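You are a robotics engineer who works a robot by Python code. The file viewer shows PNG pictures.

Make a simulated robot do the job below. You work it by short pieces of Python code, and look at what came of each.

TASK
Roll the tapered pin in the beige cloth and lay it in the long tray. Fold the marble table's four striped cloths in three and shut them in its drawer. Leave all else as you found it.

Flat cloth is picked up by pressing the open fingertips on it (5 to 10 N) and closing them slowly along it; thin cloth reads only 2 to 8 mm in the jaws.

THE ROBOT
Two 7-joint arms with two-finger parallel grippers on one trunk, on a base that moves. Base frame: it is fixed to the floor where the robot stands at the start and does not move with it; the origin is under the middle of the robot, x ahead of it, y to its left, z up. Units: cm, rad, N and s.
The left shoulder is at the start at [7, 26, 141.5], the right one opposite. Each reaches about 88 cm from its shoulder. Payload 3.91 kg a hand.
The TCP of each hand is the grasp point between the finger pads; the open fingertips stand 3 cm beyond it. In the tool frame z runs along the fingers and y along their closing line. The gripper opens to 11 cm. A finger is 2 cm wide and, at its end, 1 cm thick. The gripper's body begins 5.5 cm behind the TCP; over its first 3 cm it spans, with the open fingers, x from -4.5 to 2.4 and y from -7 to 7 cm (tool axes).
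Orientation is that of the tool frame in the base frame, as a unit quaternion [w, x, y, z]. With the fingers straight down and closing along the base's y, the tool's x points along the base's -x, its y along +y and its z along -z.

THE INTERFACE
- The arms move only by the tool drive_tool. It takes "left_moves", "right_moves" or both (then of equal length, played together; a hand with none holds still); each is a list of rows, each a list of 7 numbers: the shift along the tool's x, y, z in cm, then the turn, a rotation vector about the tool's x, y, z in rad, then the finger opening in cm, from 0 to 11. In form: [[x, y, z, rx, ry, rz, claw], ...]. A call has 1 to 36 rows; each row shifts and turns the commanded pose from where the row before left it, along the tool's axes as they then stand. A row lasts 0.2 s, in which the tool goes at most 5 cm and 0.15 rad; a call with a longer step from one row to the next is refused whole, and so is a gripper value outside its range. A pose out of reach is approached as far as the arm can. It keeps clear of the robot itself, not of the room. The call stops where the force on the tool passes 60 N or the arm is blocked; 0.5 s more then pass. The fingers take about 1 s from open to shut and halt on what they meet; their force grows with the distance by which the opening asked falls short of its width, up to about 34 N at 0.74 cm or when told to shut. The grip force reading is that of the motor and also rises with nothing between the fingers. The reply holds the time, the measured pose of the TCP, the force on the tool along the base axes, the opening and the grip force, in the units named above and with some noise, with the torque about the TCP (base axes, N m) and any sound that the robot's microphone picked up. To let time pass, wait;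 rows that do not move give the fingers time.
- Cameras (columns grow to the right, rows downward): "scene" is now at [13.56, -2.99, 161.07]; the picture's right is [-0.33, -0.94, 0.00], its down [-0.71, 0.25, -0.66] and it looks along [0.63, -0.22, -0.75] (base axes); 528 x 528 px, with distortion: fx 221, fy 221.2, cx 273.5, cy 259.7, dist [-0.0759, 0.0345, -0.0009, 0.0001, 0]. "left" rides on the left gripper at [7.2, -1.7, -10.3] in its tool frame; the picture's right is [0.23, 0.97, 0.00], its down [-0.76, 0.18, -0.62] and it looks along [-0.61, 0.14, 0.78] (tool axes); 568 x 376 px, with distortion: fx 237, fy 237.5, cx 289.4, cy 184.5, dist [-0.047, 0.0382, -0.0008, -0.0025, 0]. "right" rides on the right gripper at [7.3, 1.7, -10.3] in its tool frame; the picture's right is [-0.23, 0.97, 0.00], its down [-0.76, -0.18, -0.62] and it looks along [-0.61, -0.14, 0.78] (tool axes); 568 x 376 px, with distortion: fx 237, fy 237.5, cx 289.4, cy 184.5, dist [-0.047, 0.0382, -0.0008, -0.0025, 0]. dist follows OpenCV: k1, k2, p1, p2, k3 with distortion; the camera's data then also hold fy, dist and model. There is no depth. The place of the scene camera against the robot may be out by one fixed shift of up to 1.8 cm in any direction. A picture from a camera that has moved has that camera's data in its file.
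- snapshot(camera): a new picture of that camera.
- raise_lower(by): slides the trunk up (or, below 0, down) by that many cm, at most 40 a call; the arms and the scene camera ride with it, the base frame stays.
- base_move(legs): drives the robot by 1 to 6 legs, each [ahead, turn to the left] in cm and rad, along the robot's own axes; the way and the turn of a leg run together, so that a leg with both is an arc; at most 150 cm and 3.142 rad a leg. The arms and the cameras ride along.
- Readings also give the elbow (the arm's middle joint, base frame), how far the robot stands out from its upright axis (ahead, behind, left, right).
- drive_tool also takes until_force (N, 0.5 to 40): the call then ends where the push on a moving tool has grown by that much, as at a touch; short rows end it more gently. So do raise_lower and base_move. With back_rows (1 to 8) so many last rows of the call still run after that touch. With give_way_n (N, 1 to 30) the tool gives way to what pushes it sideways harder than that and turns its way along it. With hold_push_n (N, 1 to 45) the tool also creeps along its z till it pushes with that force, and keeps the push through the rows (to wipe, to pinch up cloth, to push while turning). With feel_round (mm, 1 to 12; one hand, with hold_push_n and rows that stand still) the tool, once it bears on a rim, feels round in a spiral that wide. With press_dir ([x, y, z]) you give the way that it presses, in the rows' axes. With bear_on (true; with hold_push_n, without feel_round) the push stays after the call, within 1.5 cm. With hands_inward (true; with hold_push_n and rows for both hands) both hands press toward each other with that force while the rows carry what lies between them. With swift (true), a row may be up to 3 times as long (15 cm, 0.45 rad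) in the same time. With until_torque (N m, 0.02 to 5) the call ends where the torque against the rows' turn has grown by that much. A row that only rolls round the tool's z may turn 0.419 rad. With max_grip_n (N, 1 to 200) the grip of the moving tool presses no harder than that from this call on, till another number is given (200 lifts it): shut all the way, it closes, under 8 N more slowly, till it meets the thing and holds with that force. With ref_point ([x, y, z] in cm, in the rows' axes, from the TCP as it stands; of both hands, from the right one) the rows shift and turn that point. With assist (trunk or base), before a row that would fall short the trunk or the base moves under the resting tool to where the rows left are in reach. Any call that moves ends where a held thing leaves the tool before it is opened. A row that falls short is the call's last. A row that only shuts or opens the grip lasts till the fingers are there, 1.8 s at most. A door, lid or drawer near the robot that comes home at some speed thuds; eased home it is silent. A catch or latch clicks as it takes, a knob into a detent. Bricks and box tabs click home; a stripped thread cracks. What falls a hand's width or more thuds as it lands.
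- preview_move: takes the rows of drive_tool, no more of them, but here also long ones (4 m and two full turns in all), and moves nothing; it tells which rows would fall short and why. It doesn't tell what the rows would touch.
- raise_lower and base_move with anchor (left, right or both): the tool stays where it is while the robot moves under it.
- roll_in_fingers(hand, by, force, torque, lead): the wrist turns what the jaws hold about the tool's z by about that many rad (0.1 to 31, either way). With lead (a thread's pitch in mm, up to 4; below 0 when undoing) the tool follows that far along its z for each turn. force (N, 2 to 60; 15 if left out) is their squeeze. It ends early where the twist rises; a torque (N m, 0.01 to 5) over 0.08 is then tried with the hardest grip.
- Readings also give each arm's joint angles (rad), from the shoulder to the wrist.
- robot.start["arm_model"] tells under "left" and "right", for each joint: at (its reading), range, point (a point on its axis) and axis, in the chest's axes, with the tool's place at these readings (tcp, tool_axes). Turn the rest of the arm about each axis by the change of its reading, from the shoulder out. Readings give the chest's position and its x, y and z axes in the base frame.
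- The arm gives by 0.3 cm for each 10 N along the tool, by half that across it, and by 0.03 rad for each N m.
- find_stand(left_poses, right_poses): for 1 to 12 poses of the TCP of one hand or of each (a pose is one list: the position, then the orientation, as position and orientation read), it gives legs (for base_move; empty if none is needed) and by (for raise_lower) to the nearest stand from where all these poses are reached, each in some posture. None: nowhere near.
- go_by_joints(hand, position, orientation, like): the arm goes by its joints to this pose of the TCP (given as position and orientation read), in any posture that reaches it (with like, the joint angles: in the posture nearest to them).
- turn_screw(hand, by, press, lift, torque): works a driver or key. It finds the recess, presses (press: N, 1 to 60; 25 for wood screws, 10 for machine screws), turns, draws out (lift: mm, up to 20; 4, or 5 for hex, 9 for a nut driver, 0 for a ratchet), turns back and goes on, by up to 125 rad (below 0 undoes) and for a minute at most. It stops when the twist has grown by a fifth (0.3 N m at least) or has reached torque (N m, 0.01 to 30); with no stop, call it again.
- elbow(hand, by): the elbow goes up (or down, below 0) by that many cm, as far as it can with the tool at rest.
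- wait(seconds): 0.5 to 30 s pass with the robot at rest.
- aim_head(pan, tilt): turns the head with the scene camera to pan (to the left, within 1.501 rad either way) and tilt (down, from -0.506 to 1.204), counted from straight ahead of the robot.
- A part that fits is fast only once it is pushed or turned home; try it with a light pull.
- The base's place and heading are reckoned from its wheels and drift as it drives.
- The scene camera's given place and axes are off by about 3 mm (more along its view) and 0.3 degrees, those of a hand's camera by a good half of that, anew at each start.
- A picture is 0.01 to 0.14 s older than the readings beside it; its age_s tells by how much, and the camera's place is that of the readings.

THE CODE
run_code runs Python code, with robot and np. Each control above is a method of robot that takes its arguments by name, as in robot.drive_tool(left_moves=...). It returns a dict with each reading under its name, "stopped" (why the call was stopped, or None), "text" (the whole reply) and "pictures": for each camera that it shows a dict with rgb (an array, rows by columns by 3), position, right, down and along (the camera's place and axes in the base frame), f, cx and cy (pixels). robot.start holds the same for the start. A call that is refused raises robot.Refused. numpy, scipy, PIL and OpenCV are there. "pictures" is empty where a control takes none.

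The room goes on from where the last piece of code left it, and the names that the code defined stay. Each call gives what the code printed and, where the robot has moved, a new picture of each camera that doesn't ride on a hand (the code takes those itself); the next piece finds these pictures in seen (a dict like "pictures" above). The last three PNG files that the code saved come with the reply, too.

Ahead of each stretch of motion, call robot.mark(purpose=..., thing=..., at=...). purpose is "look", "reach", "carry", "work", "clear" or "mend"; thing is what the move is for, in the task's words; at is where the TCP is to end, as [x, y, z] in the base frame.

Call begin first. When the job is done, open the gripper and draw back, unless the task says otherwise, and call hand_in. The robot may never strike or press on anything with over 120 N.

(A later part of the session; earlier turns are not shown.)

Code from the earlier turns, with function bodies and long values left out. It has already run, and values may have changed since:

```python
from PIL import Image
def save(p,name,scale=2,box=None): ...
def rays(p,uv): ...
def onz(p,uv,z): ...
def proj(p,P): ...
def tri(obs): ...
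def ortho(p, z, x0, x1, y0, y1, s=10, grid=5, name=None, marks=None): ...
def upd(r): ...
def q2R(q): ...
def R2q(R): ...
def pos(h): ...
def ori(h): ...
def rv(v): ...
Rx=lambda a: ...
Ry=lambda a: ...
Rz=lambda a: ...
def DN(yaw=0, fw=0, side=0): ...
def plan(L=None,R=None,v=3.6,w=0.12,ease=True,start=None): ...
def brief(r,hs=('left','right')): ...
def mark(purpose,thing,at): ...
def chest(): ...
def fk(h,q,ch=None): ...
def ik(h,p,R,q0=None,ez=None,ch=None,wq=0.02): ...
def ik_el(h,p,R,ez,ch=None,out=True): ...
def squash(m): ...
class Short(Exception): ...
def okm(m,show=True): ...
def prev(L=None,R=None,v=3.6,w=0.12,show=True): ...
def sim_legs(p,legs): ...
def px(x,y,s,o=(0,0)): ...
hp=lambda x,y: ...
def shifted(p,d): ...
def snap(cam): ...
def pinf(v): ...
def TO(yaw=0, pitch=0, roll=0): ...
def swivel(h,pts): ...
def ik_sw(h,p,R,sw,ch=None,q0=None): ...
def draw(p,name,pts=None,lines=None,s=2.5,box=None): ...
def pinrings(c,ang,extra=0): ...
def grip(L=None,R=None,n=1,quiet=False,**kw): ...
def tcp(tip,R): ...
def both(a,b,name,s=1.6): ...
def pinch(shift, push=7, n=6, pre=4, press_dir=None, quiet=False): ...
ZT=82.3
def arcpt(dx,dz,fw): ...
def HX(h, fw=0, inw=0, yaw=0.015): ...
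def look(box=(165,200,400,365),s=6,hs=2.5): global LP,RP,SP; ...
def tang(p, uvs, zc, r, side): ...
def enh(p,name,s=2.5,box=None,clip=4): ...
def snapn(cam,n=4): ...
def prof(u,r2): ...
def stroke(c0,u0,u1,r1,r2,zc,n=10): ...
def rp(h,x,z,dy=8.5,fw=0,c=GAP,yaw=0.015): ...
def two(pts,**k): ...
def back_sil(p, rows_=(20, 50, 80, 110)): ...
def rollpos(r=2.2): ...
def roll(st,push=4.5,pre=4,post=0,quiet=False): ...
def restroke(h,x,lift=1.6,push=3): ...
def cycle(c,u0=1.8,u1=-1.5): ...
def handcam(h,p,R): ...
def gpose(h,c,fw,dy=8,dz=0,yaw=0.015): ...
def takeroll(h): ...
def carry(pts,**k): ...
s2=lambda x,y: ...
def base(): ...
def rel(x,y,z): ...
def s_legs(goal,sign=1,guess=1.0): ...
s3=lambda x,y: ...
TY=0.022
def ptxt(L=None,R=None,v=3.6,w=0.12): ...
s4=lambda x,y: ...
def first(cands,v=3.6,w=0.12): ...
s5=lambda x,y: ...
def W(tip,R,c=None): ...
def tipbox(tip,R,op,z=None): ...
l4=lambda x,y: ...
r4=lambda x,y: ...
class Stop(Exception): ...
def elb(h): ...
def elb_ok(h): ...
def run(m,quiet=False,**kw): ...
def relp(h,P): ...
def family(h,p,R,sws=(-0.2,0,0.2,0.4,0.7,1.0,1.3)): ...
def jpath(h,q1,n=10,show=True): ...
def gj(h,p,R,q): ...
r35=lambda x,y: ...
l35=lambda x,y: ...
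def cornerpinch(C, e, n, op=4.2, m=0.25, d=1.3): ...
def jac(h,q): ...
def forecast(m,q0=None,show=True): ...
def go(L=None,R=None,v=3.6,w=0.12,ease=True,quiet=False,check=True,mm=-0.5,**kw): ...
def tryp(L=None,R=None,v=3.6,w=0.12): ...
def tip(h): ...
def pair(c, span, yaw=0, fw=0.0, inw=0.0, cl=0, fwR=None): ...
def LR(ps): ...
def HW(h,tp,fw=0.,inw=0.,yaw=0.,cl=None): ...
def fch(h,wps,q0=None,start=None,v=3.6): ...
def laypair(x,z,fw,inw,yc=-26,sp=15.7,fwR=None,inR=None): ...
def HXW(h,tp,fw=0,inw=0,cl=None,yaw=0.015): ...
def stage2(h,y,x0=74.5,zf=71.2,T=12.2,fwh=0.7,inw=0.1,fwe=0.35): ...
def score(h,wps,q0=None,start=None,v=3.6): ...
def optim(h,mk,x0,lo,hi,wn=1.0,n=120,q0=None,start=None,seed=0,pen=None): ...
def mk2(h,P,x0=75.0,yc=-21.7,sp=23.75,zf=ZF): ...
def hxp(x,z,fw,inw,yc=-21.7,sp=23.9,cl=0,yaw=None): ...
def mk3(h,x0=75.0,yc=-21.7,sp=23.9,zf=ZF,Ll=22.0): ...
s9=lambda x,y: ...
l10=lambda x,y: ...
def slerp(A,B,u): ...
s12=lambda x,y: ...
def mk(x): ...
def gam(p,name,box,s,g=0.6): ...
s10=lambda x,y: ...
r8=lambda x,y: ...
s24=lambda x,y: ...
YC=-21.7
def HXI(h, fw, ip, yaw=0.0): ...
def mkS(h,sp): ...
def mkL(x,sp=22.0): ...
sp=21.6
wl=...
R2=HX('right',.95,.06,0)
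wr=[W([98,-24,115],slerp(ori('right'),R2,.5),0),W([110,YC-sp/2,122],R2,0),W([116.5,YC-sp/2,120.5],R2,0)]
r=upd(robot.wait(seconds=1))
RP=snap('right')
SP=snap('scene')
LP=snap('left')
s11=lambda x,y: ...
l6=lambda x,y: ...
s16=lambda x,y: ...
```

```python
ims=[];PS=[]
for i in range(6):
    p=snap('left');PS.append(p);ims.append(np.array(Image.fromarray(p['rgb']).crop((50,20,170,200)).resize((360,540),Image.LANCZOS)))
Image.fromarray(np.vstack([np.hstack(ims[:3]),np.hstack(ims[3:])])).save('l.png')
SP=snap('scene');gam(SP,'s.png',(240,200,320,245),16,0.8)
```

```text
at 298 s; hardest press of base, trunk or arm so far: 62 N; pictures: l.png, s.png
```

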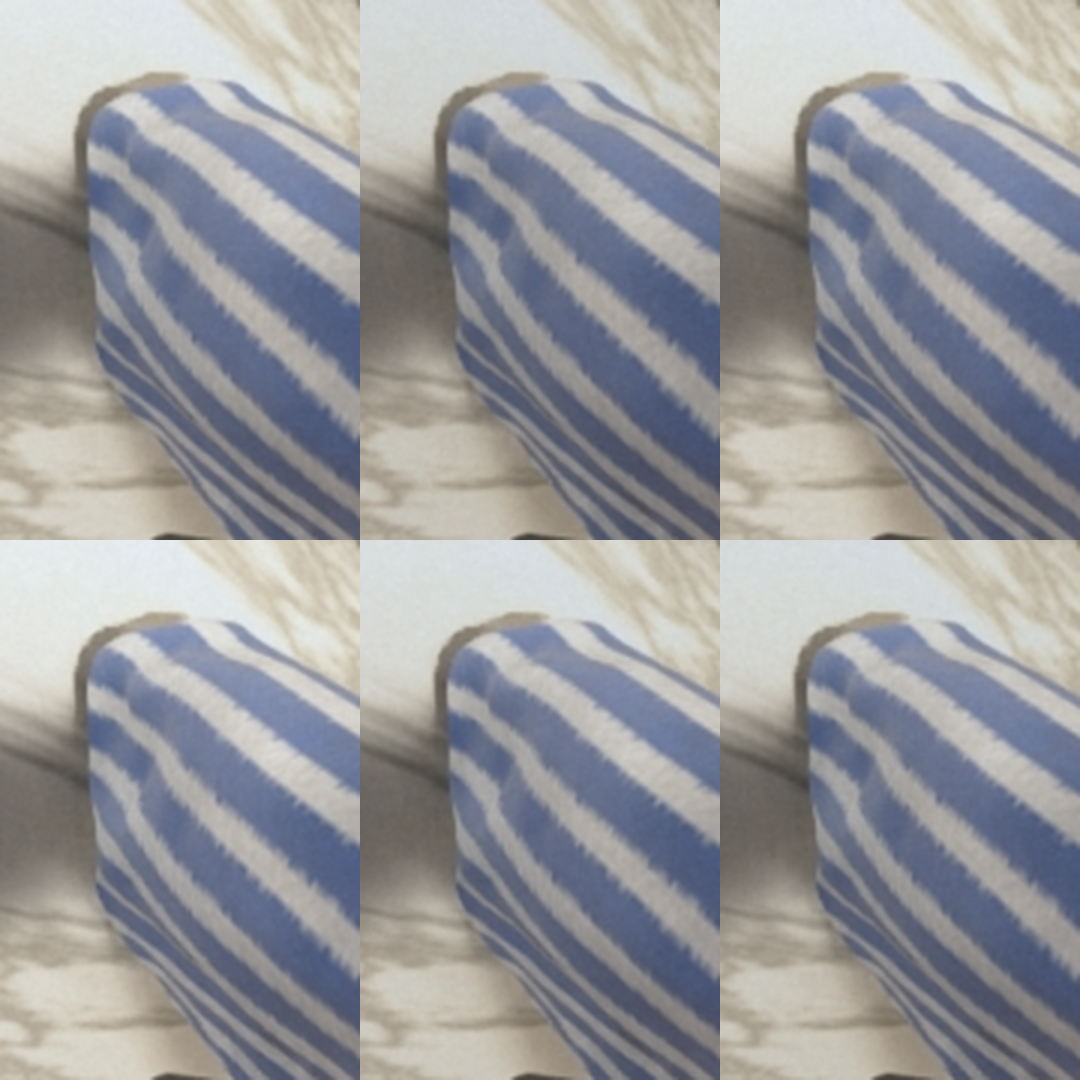

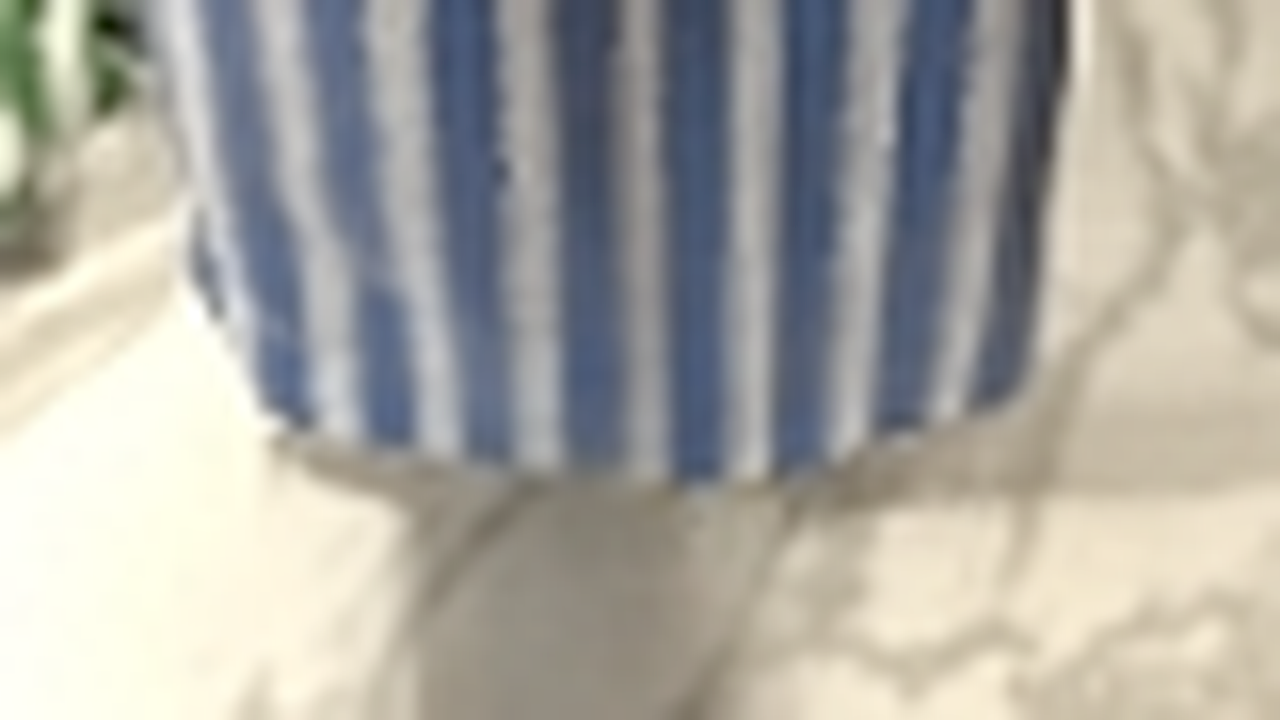

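```python
LP=PS[-1]
for a,b in (((177,318),(340,437)),((182,440),(445,458)),((245,197),(240,350))): print(tri([(LP,l6(*a)),(SP,s16(*b))]))
```

```text
(array([117.4 , -15.7 ,  85.37]), [array([0.1, 0.2]), array([-0.,  0.])])
(array([117.13, -18.57,  84.77]), [array([0.4, 0.4]), array([-0.1,  0.1])])
(array([118.5 , -12.85,  87.53]), [array([1.5, 1.9]), array([-0.4,  0.3])])
at 298 s; hardest press of base, trunk or arm so far: 62 N; pictures: none, as the robot has not moved
```

```python
def lay2(x,z,fw,sp=22.1,il=-.11,ir=.05,yc=None,cl=0):
    yc=YC if yc is None else yc
    return (W([x-sp/2*TY,yc+sp/2,z],HX('left',fw,il,TY),cl),W([x+sp/2*TY,yc-sp/2,z],HX('right',fw,ir,TY),cl))
ps=[lay2(115.3,117.6,.92),lay2(108.8,111.3,.8),lay2(96,99.3,.62),lay2(86.5,89.3,.6),lay2(82,84.6,.65)]
f=tryp(**LR(ps),v=2.3)
mark('work','blue striped cloth',ps[-1][0][0])
go(**LR(ps),v=2.3)
SP=snapn('scene',4);ortho(SP,ZT,75,125,-47,3,20,name='o1.png');LP=snap('left');RP=snap('right');save(LP,'l.png',2.5);save(RP,'r.png',2.5)
```

```text
23 every row is in reach
  fc left margin 9.2 at [ 37.42  26.18 119.51] end [ 37.42  26.18 119.51] q [ 0.99  0.09 -2.09  1.64 -1.36 -1.25  1.87] err 0.00
  fc right margin 15.4 at [ 39.28  32.38 123.03] end [ 39.28  32.38 123.03] q [ 1.11  0.22 -2.31  1.79 -0.5  -1.23  1.2 ] err 0.01
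t 302.9 stopped=None
 l p=[79.93, -11.16, 86.94] F=[-0.6, -0.6, -0.1] open=0.20 g=33.9 elb=[77.2, 2.6, 120.8] j=[1.04, 0.033, -2.183, 1.637, -1.346, -1.187, 1.955]
 r p=[80.53, -33.18, 86.88] F=[0.8, 0.1, 0.1] open=0.20 g=34.0 elb=[78.3, -54.2, 123.1] j=[1.112, 0.222, -2.309, 1.784, -0.497, -1.229, 1.196]
  >> left joints allow a turn about the tool's z of: [5.236, -4.887] | right joints allow a turn about the tool's z of: [4.712, -4.712] | hardest press of base, trunk or arm so far: 62 N | stops so far: 2
at 303 s; hardest press of base, trunk or arm so far: 62 N; pictures: scene, o1.png, l.png, r.png
```

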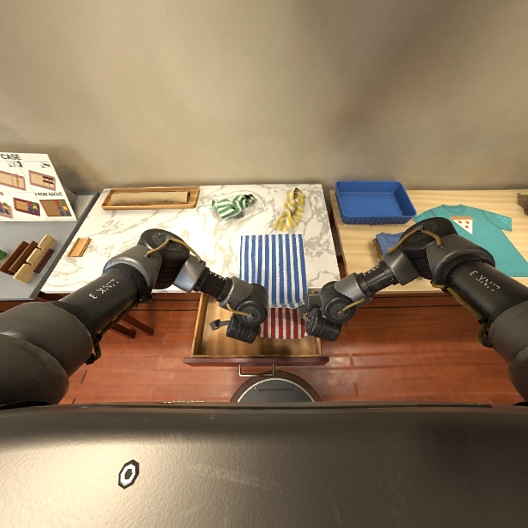

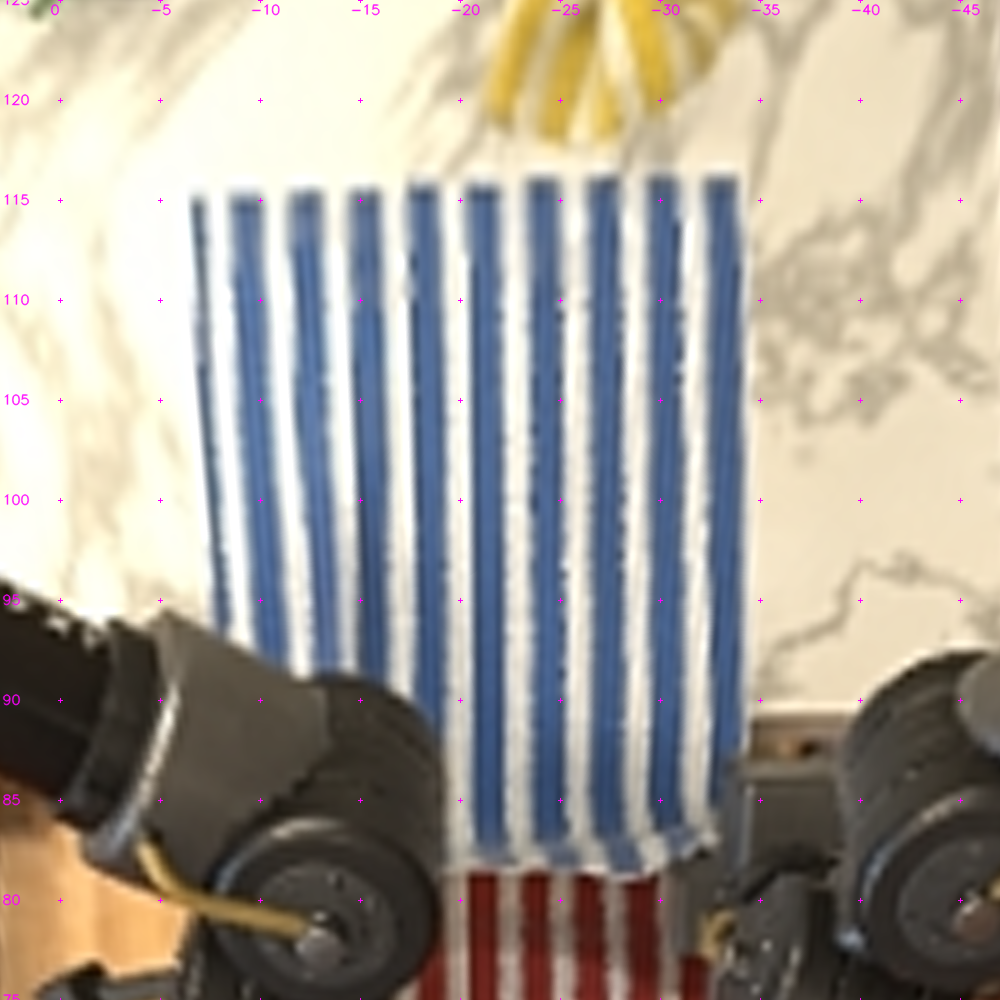

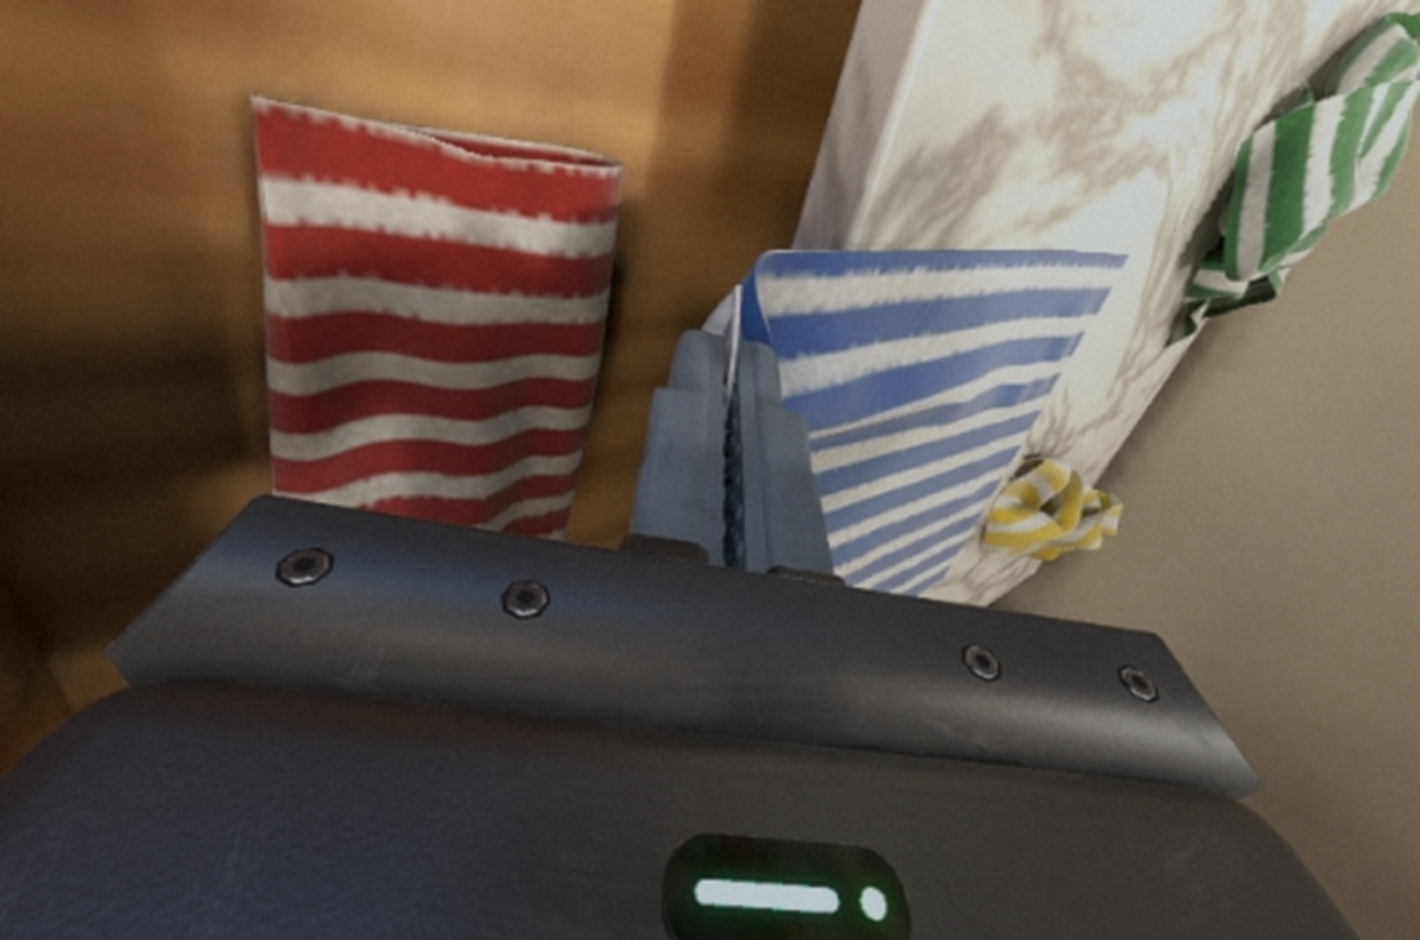

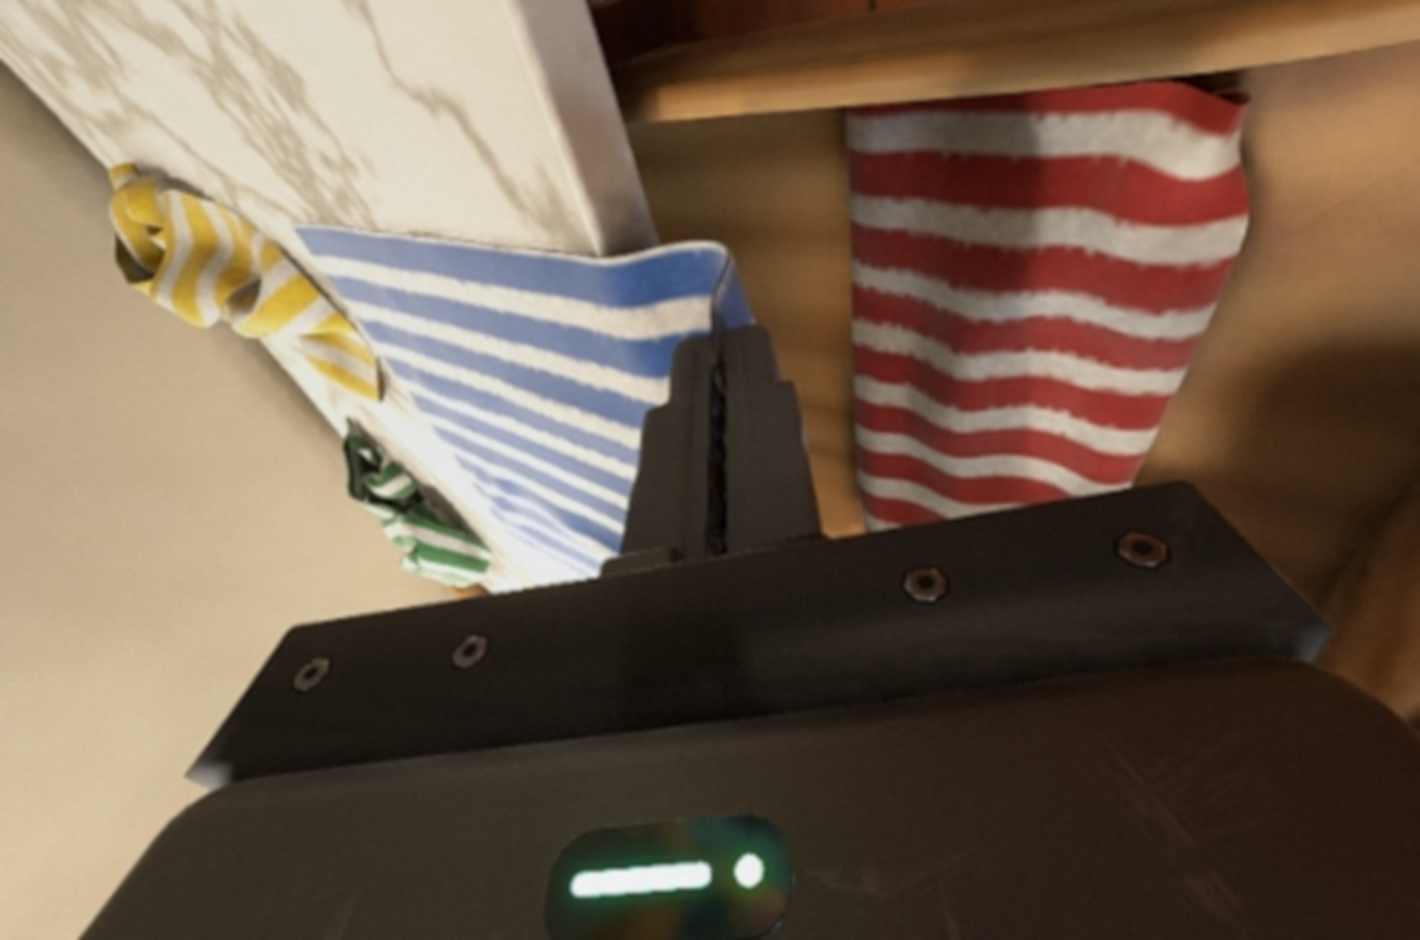

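```python
wl=[W(tip('left')+[-.3,0,0.5],ori('left'),3.2),HXW('left',[84,-10,88],.45,0,4.2),HXW('left',[91.2,-8.7,87],.08,0,4.2)]
wr=[W(tip('right')+[-.3,0,0.5],ori('right'),3.2),HXW('right',[84.4,-33,88],.45,0,4.2),HXW('right',[91.7,-33.1,87],.08,0,4.2)]
tryp(wl,wr)
mark('reach','blue striped cloth',wl[-1][0])
go(L=wl,R=wr,v=[.4,2.5,2.5])
SP=snapn('scene',4);ortho(SP,ZT,75,125,-47,3,20,name='o1.png')
LP=snapn('left',3);RP=snapn('right',3)
ortho(LP,ZT+.1,82,122,-25,0,30,grid=2.5,name='l.png');ortho(RP,ZT+.1,82,122,-42,-17,30,grid=2.5,name='r.png')
```

```text
8 every row is in reach
  fc left margin 7.3 at [ 38.19  24.27 120.65] end [ 42.46  30.42 130.34] q [ 1.31  0.2  -2.1   1.34 -0.92 -0.2   1.18] err 0.00
  fc right margin 14.0 at [ 40.78  30.97 125.47] end [ 40.78  30.97 125.47] q [ 1.14  0.2  -1.73  1.22 -1.14 -0.37  0.97] err 0.00
t 305.5 stopped=None
 l p=[91.02, -8.69, 89.94] F=[-0.1, -0.2, 0.1] open=4.29 g=0.1 elb=[81.4, 8.8, 130.2] j=[1.309, 0.199, -2.094, 1.333, -0.922, -0.195, 1.171]
 r p=[91.39, -33.08, 90.04] F=[0.3, 0.1, 0.6] open=4.29 g=0.1 elb=[79.7, -52.7, 125.3] j=[1.14, 0.204, -1.721, 1.225, -1.152, -0.38, 0.962]
  >> left joints allow a turn about the tool's z of: [4.363, -2.269] | right joints allow a turn about the tool's z of: [2.443, -4.363] | hardest press of base, trunk or arm so far: 62 N | stops so far: 2
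at 306 s; hardest press of base, trunk or arm so far: 62 N; pictures: scene, o1.png, l.png, r.png
```

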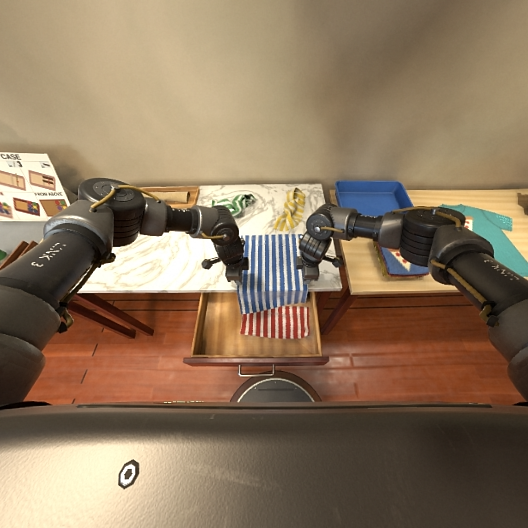

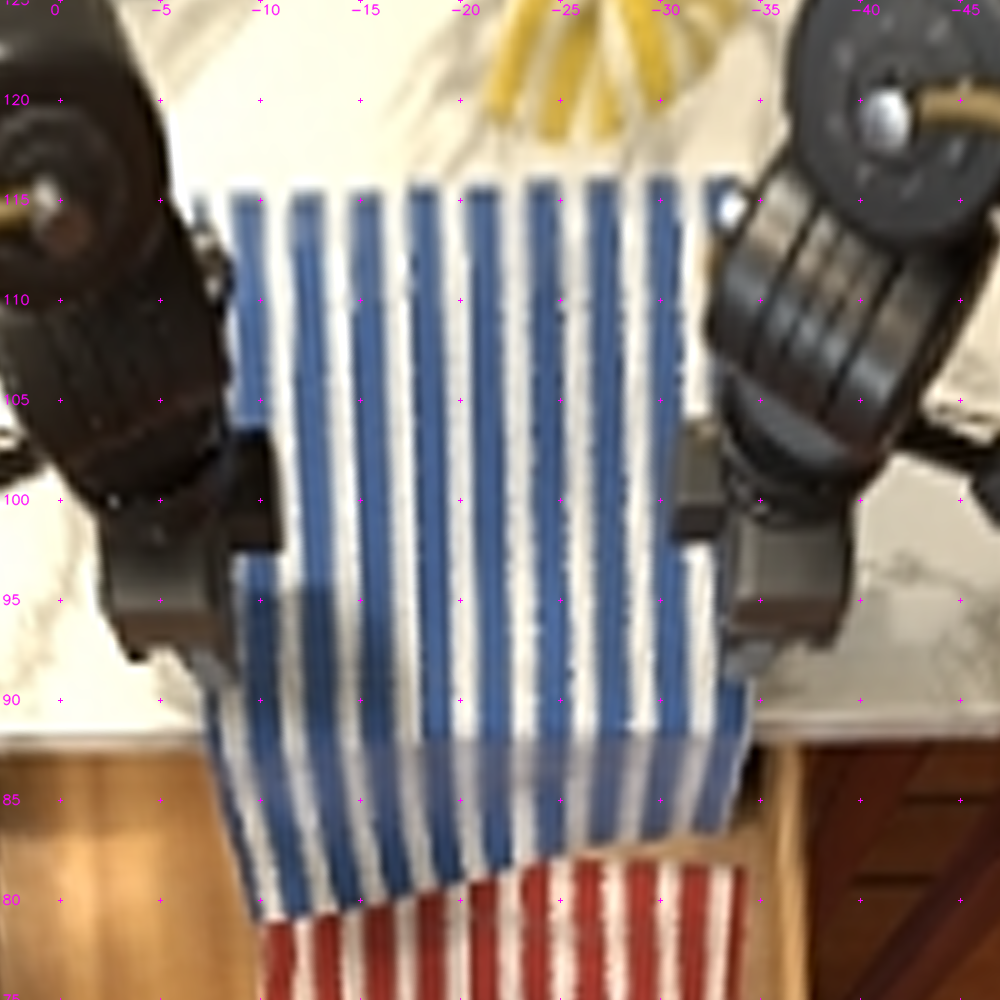

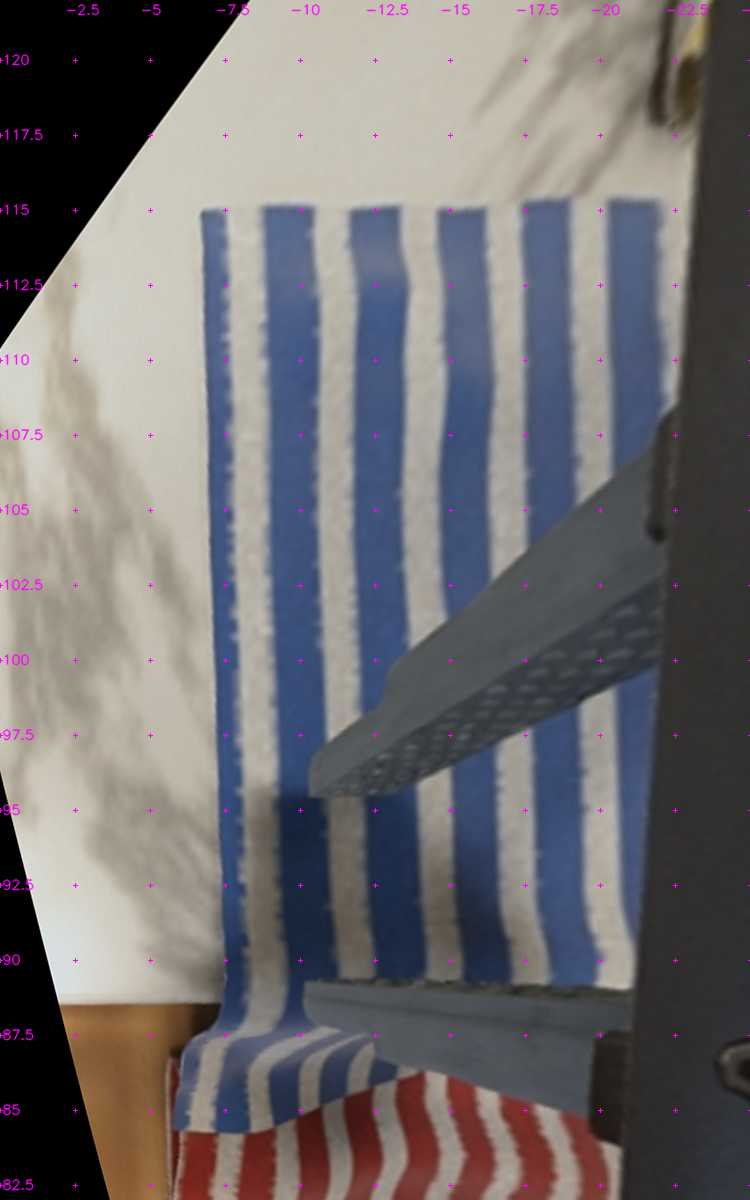

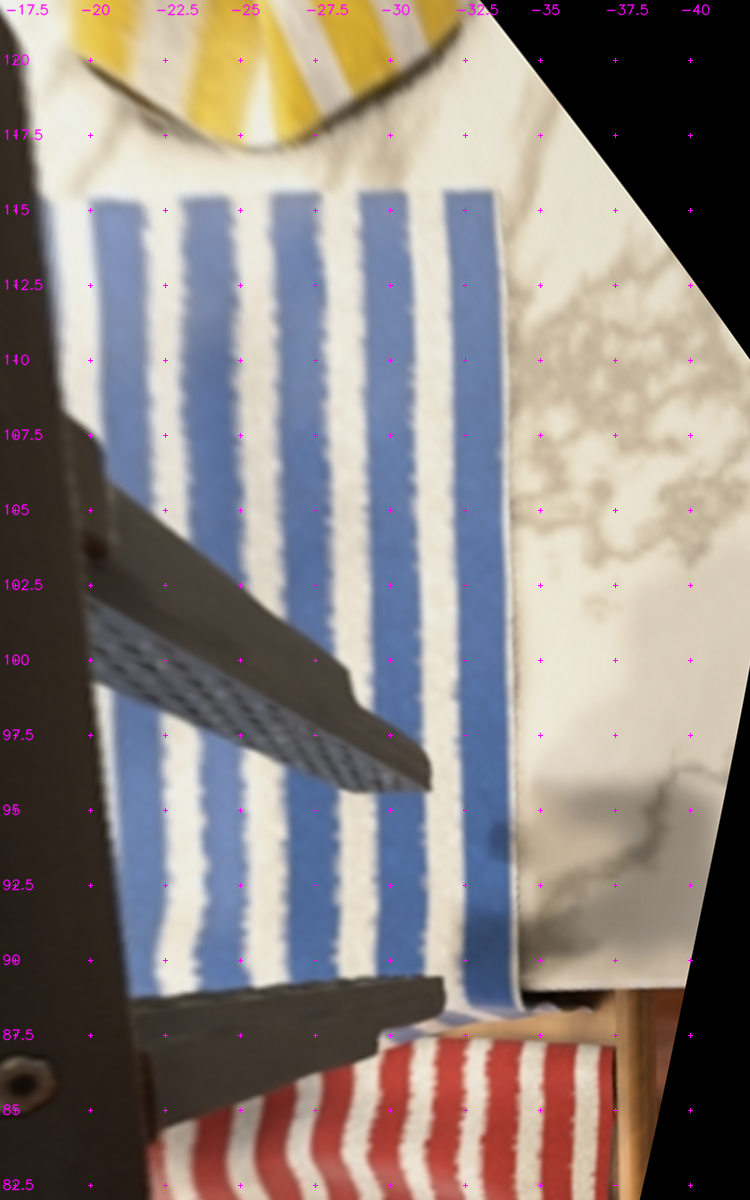

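```python
P1=lambda p,x,y,z: proj(p,np.array([[x,y,z]]))[0]
print(tri([(RP,P1(RP,88.3,-36.8,ZT+.1)),(SP,P1(SP,83.4,-33.3,ZT))]))
print(tri([(LP,P1(LP,84.3,-5.75,ZT+.1)),(SP,P1(SP,79.0,-9.8,ZT))]))
save(RP,'r.png',8,(270,30,400,150));save(LP,'l.png',8,(170,20,300,140))
print(SP['position'],RP['position'])
```

```text
(array([ 87.76, -34.79,  71.65]), [array([ 0.7, -1.3]), array([-0.3, -0.2])])
(array([82.15, -8.2 , 72.84]), [array([1. , 1.9]), array([-0.4,  0.2])])
[ 52.38 -21.67 159.67] [ 89.05 -40.31 100.2 ]
at 306 s; hardest press of base, trunk or arm so far: 62 N; pictures: r.png, l.png
```

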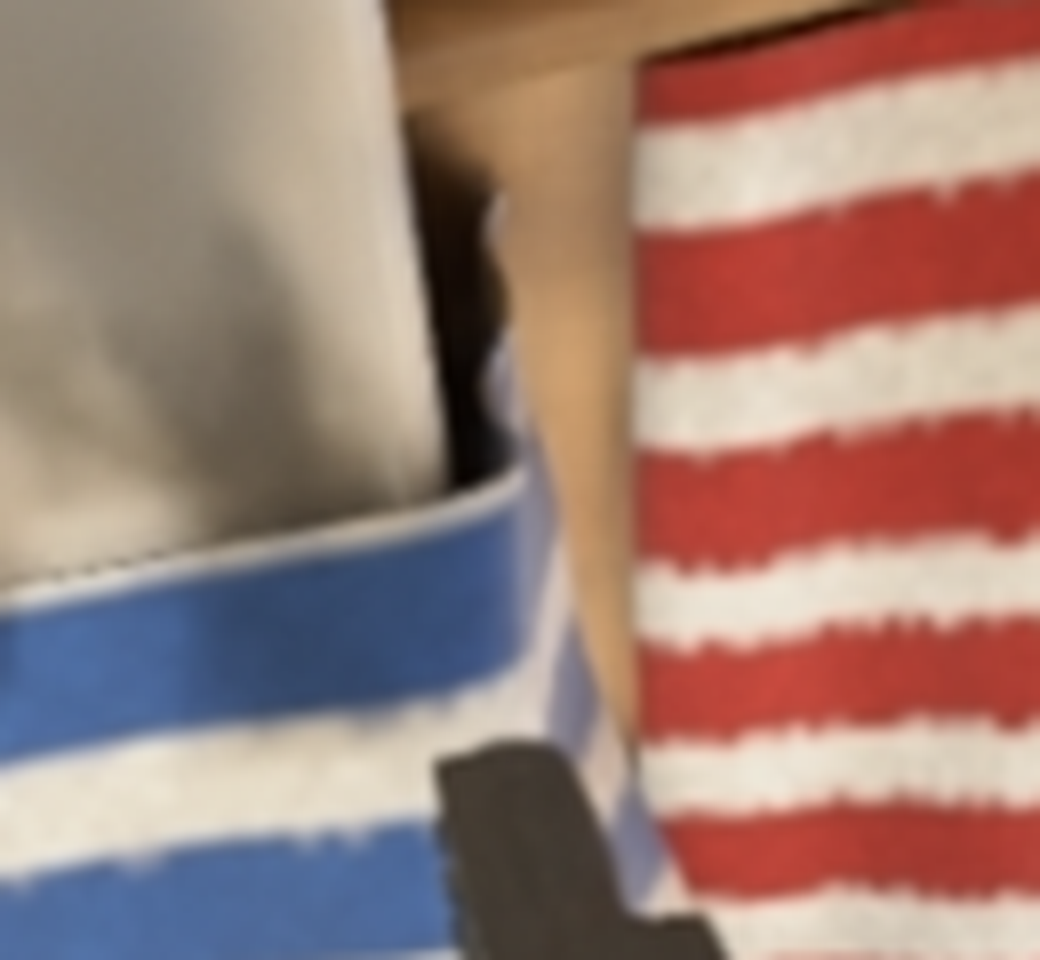

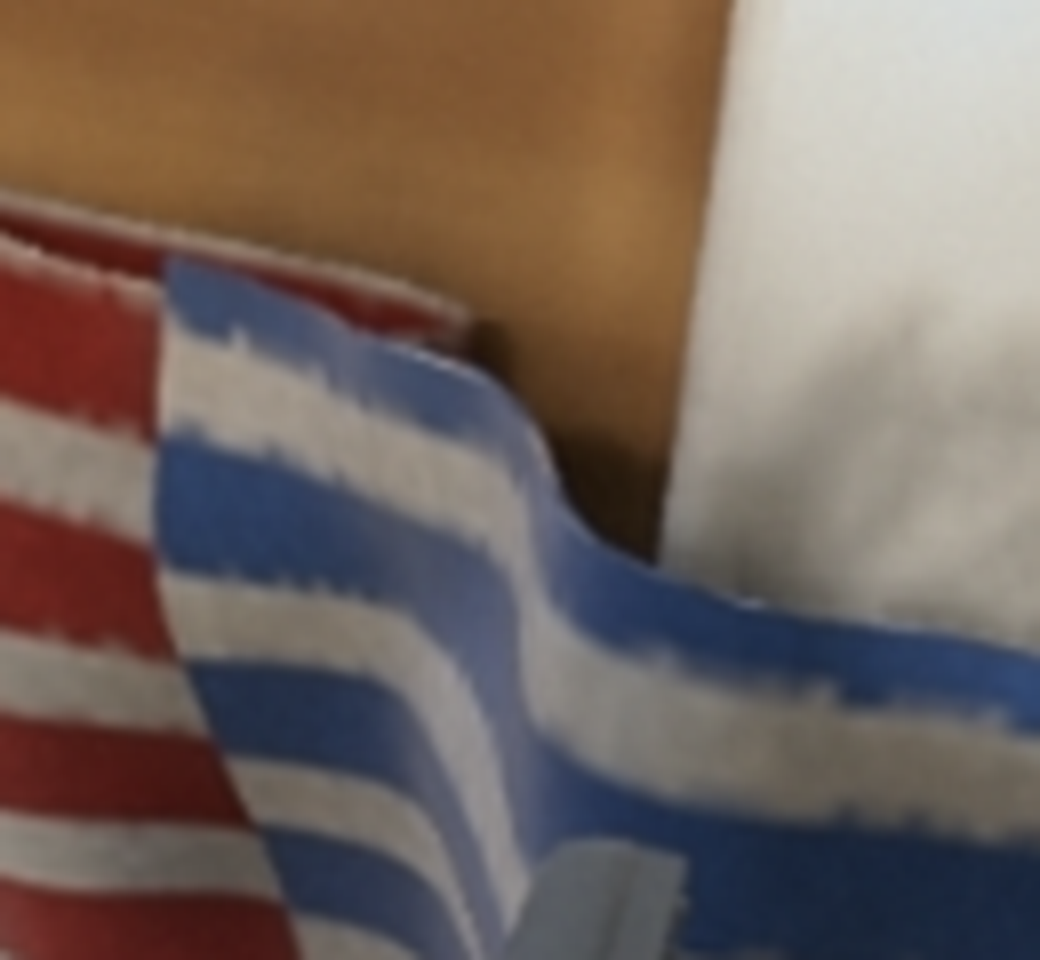

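```python
PL=np.array([91.0,-8.7,ZT]);PR=np.array([91.45,-32.95,ZT]);YW=0.02
mark('reach','blue striped cloth',PL+[0,0,2.85])
go(L=[HXW('left',PL+[0,0,1.2],0,0,3.9,YW),HXW('left',PL+[0,0,0.2],0,0,3.9,YW)],R=[HXW('right',PR+[0,0,1.2],0,0,3.9,YW),HXW('right',PR+[0,0,0.2],0,0,3.9,YW)],v=[2,1])
LP=snap('left');RP=snap('right');save(LP,'l.png',3.5,(130,0,480,240));save(RP,'r.png',3.5,(110,0,460,240))
```

```text
t 307.0 stopped=None
 l p=[91.01, -8.62, 85.53] F=[-0.1, -0.2, -0.2] open=3.97 g=0.0 elb=[80.4, 6.3, 126.9] j=[1.218, 0.133, -2.112, 1.105, -0.897, -0.07, 1.063]
 r p=[91.41, -32.91, 85.42] F=[0.3, 0.2, 0.5] open=4.00 g=0.0 elb=[78.8, -49.5, 123.0] j=[1.077, 0.119, -1.752, 0.97, -1.089, -0.274, 0.815]
  >> left joints allow a turn about the tool's z of: [4.363, -4.887] | right joints allow a turn about the tool's z of: [4.712, -4.363] | hardest press of base, trunk or arm so far: 62 N | stops so far: 2
at 307 s; hardest press of base, trunk or arm so far: 62 N; pictures: scene, l.png, r.png
```

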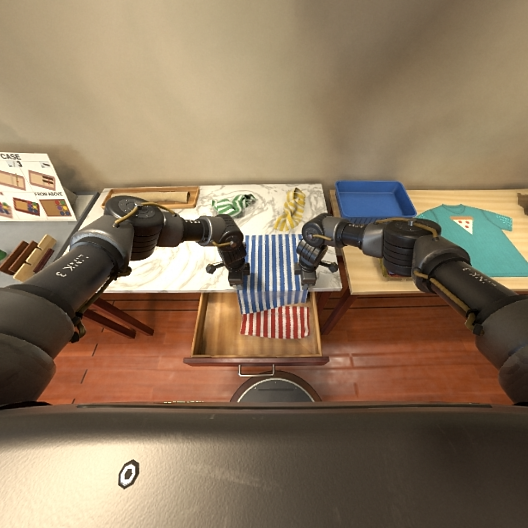

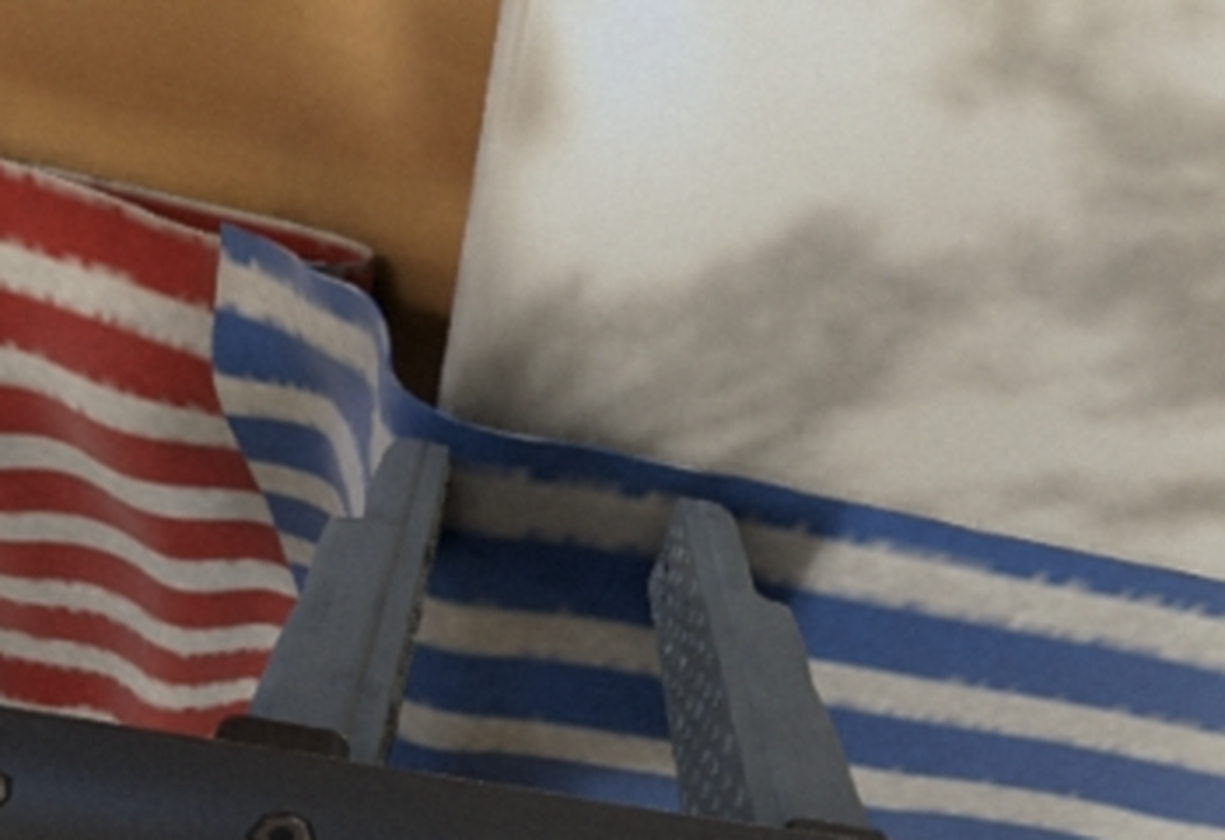

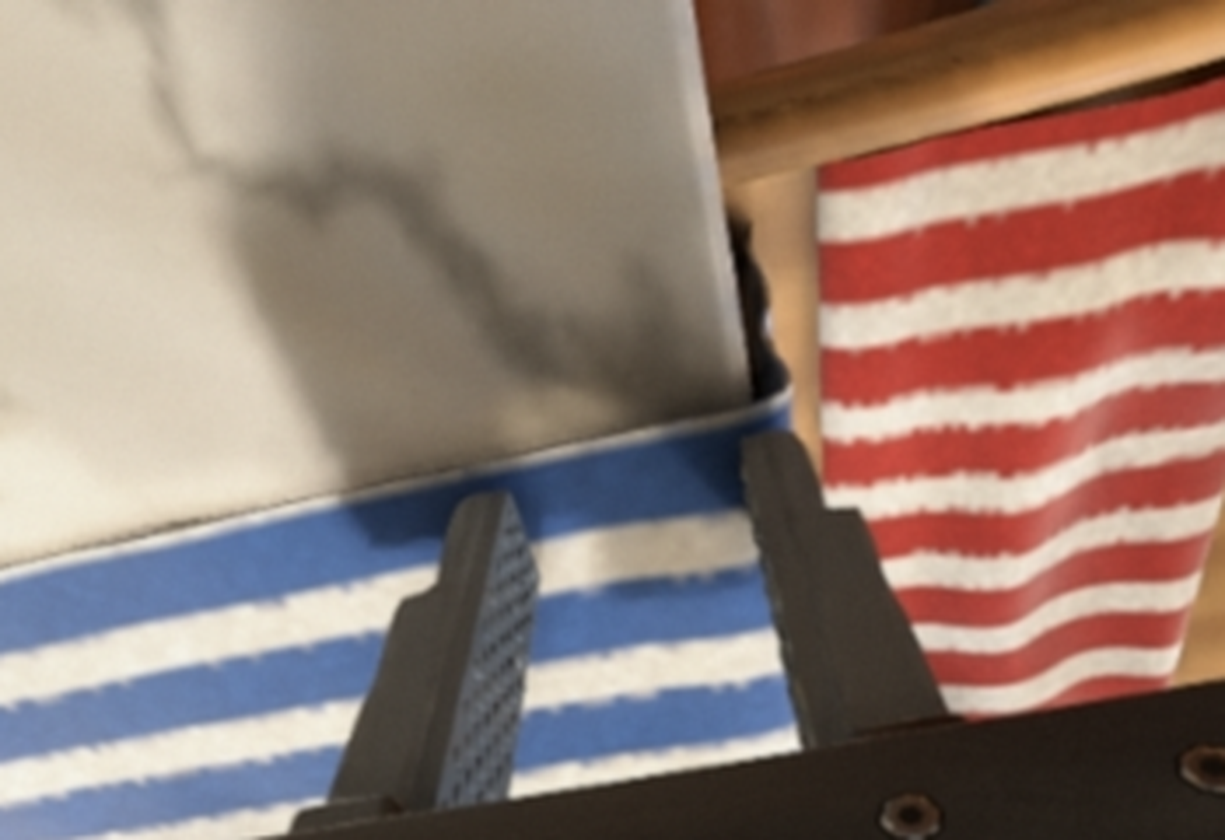

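```python
mark('work','blue striped cloth',PL+[1.8,0,2.85])
pinch({'left':[1.8,0,0],'right':[1.8,0,0]},n=7,pre=3)
LP=snap('left');RP=snap('right');save(LP,'l.png',2.5);save(RP,'r.png',2.5)
SP=snapn('scene',3);ortho(SP,ZT,75,125,-47,3,20,name='o1.png')
```

```text
t 309.6 stopped=None
 l p=[92.76, -8.67, 85.13] F=[-2.1, 0.6, 9.1] open=0.23 g=33.8 elb=[80.3, 4.6, 126.4] j=[1.204, 0.087, -2.122, 0.969, -0.894, -0.003, 1.004]
 r p=[93.15, -32.88, 85.17] F=[-0.4, 0.3, 4.4] open=0.23 g=33.9 elb=[78.9, -47.4, 123.1] j=[1.082, 0.063, -1.765, 0.815, -1.073, -0.208, 0.735]
  >> left joints allow a turn about the tool's z of: [4.189, -4.887] | right joints allow a turn about the tool's z of: [4.538, -4.189] | hardest press of base, trunk or arm so far: 62 N | stops so far: 2
at 311 s; hardest press of base, trunk or arm so far: 62 N; pictures: scene, l.png, r.png, o1.png
```

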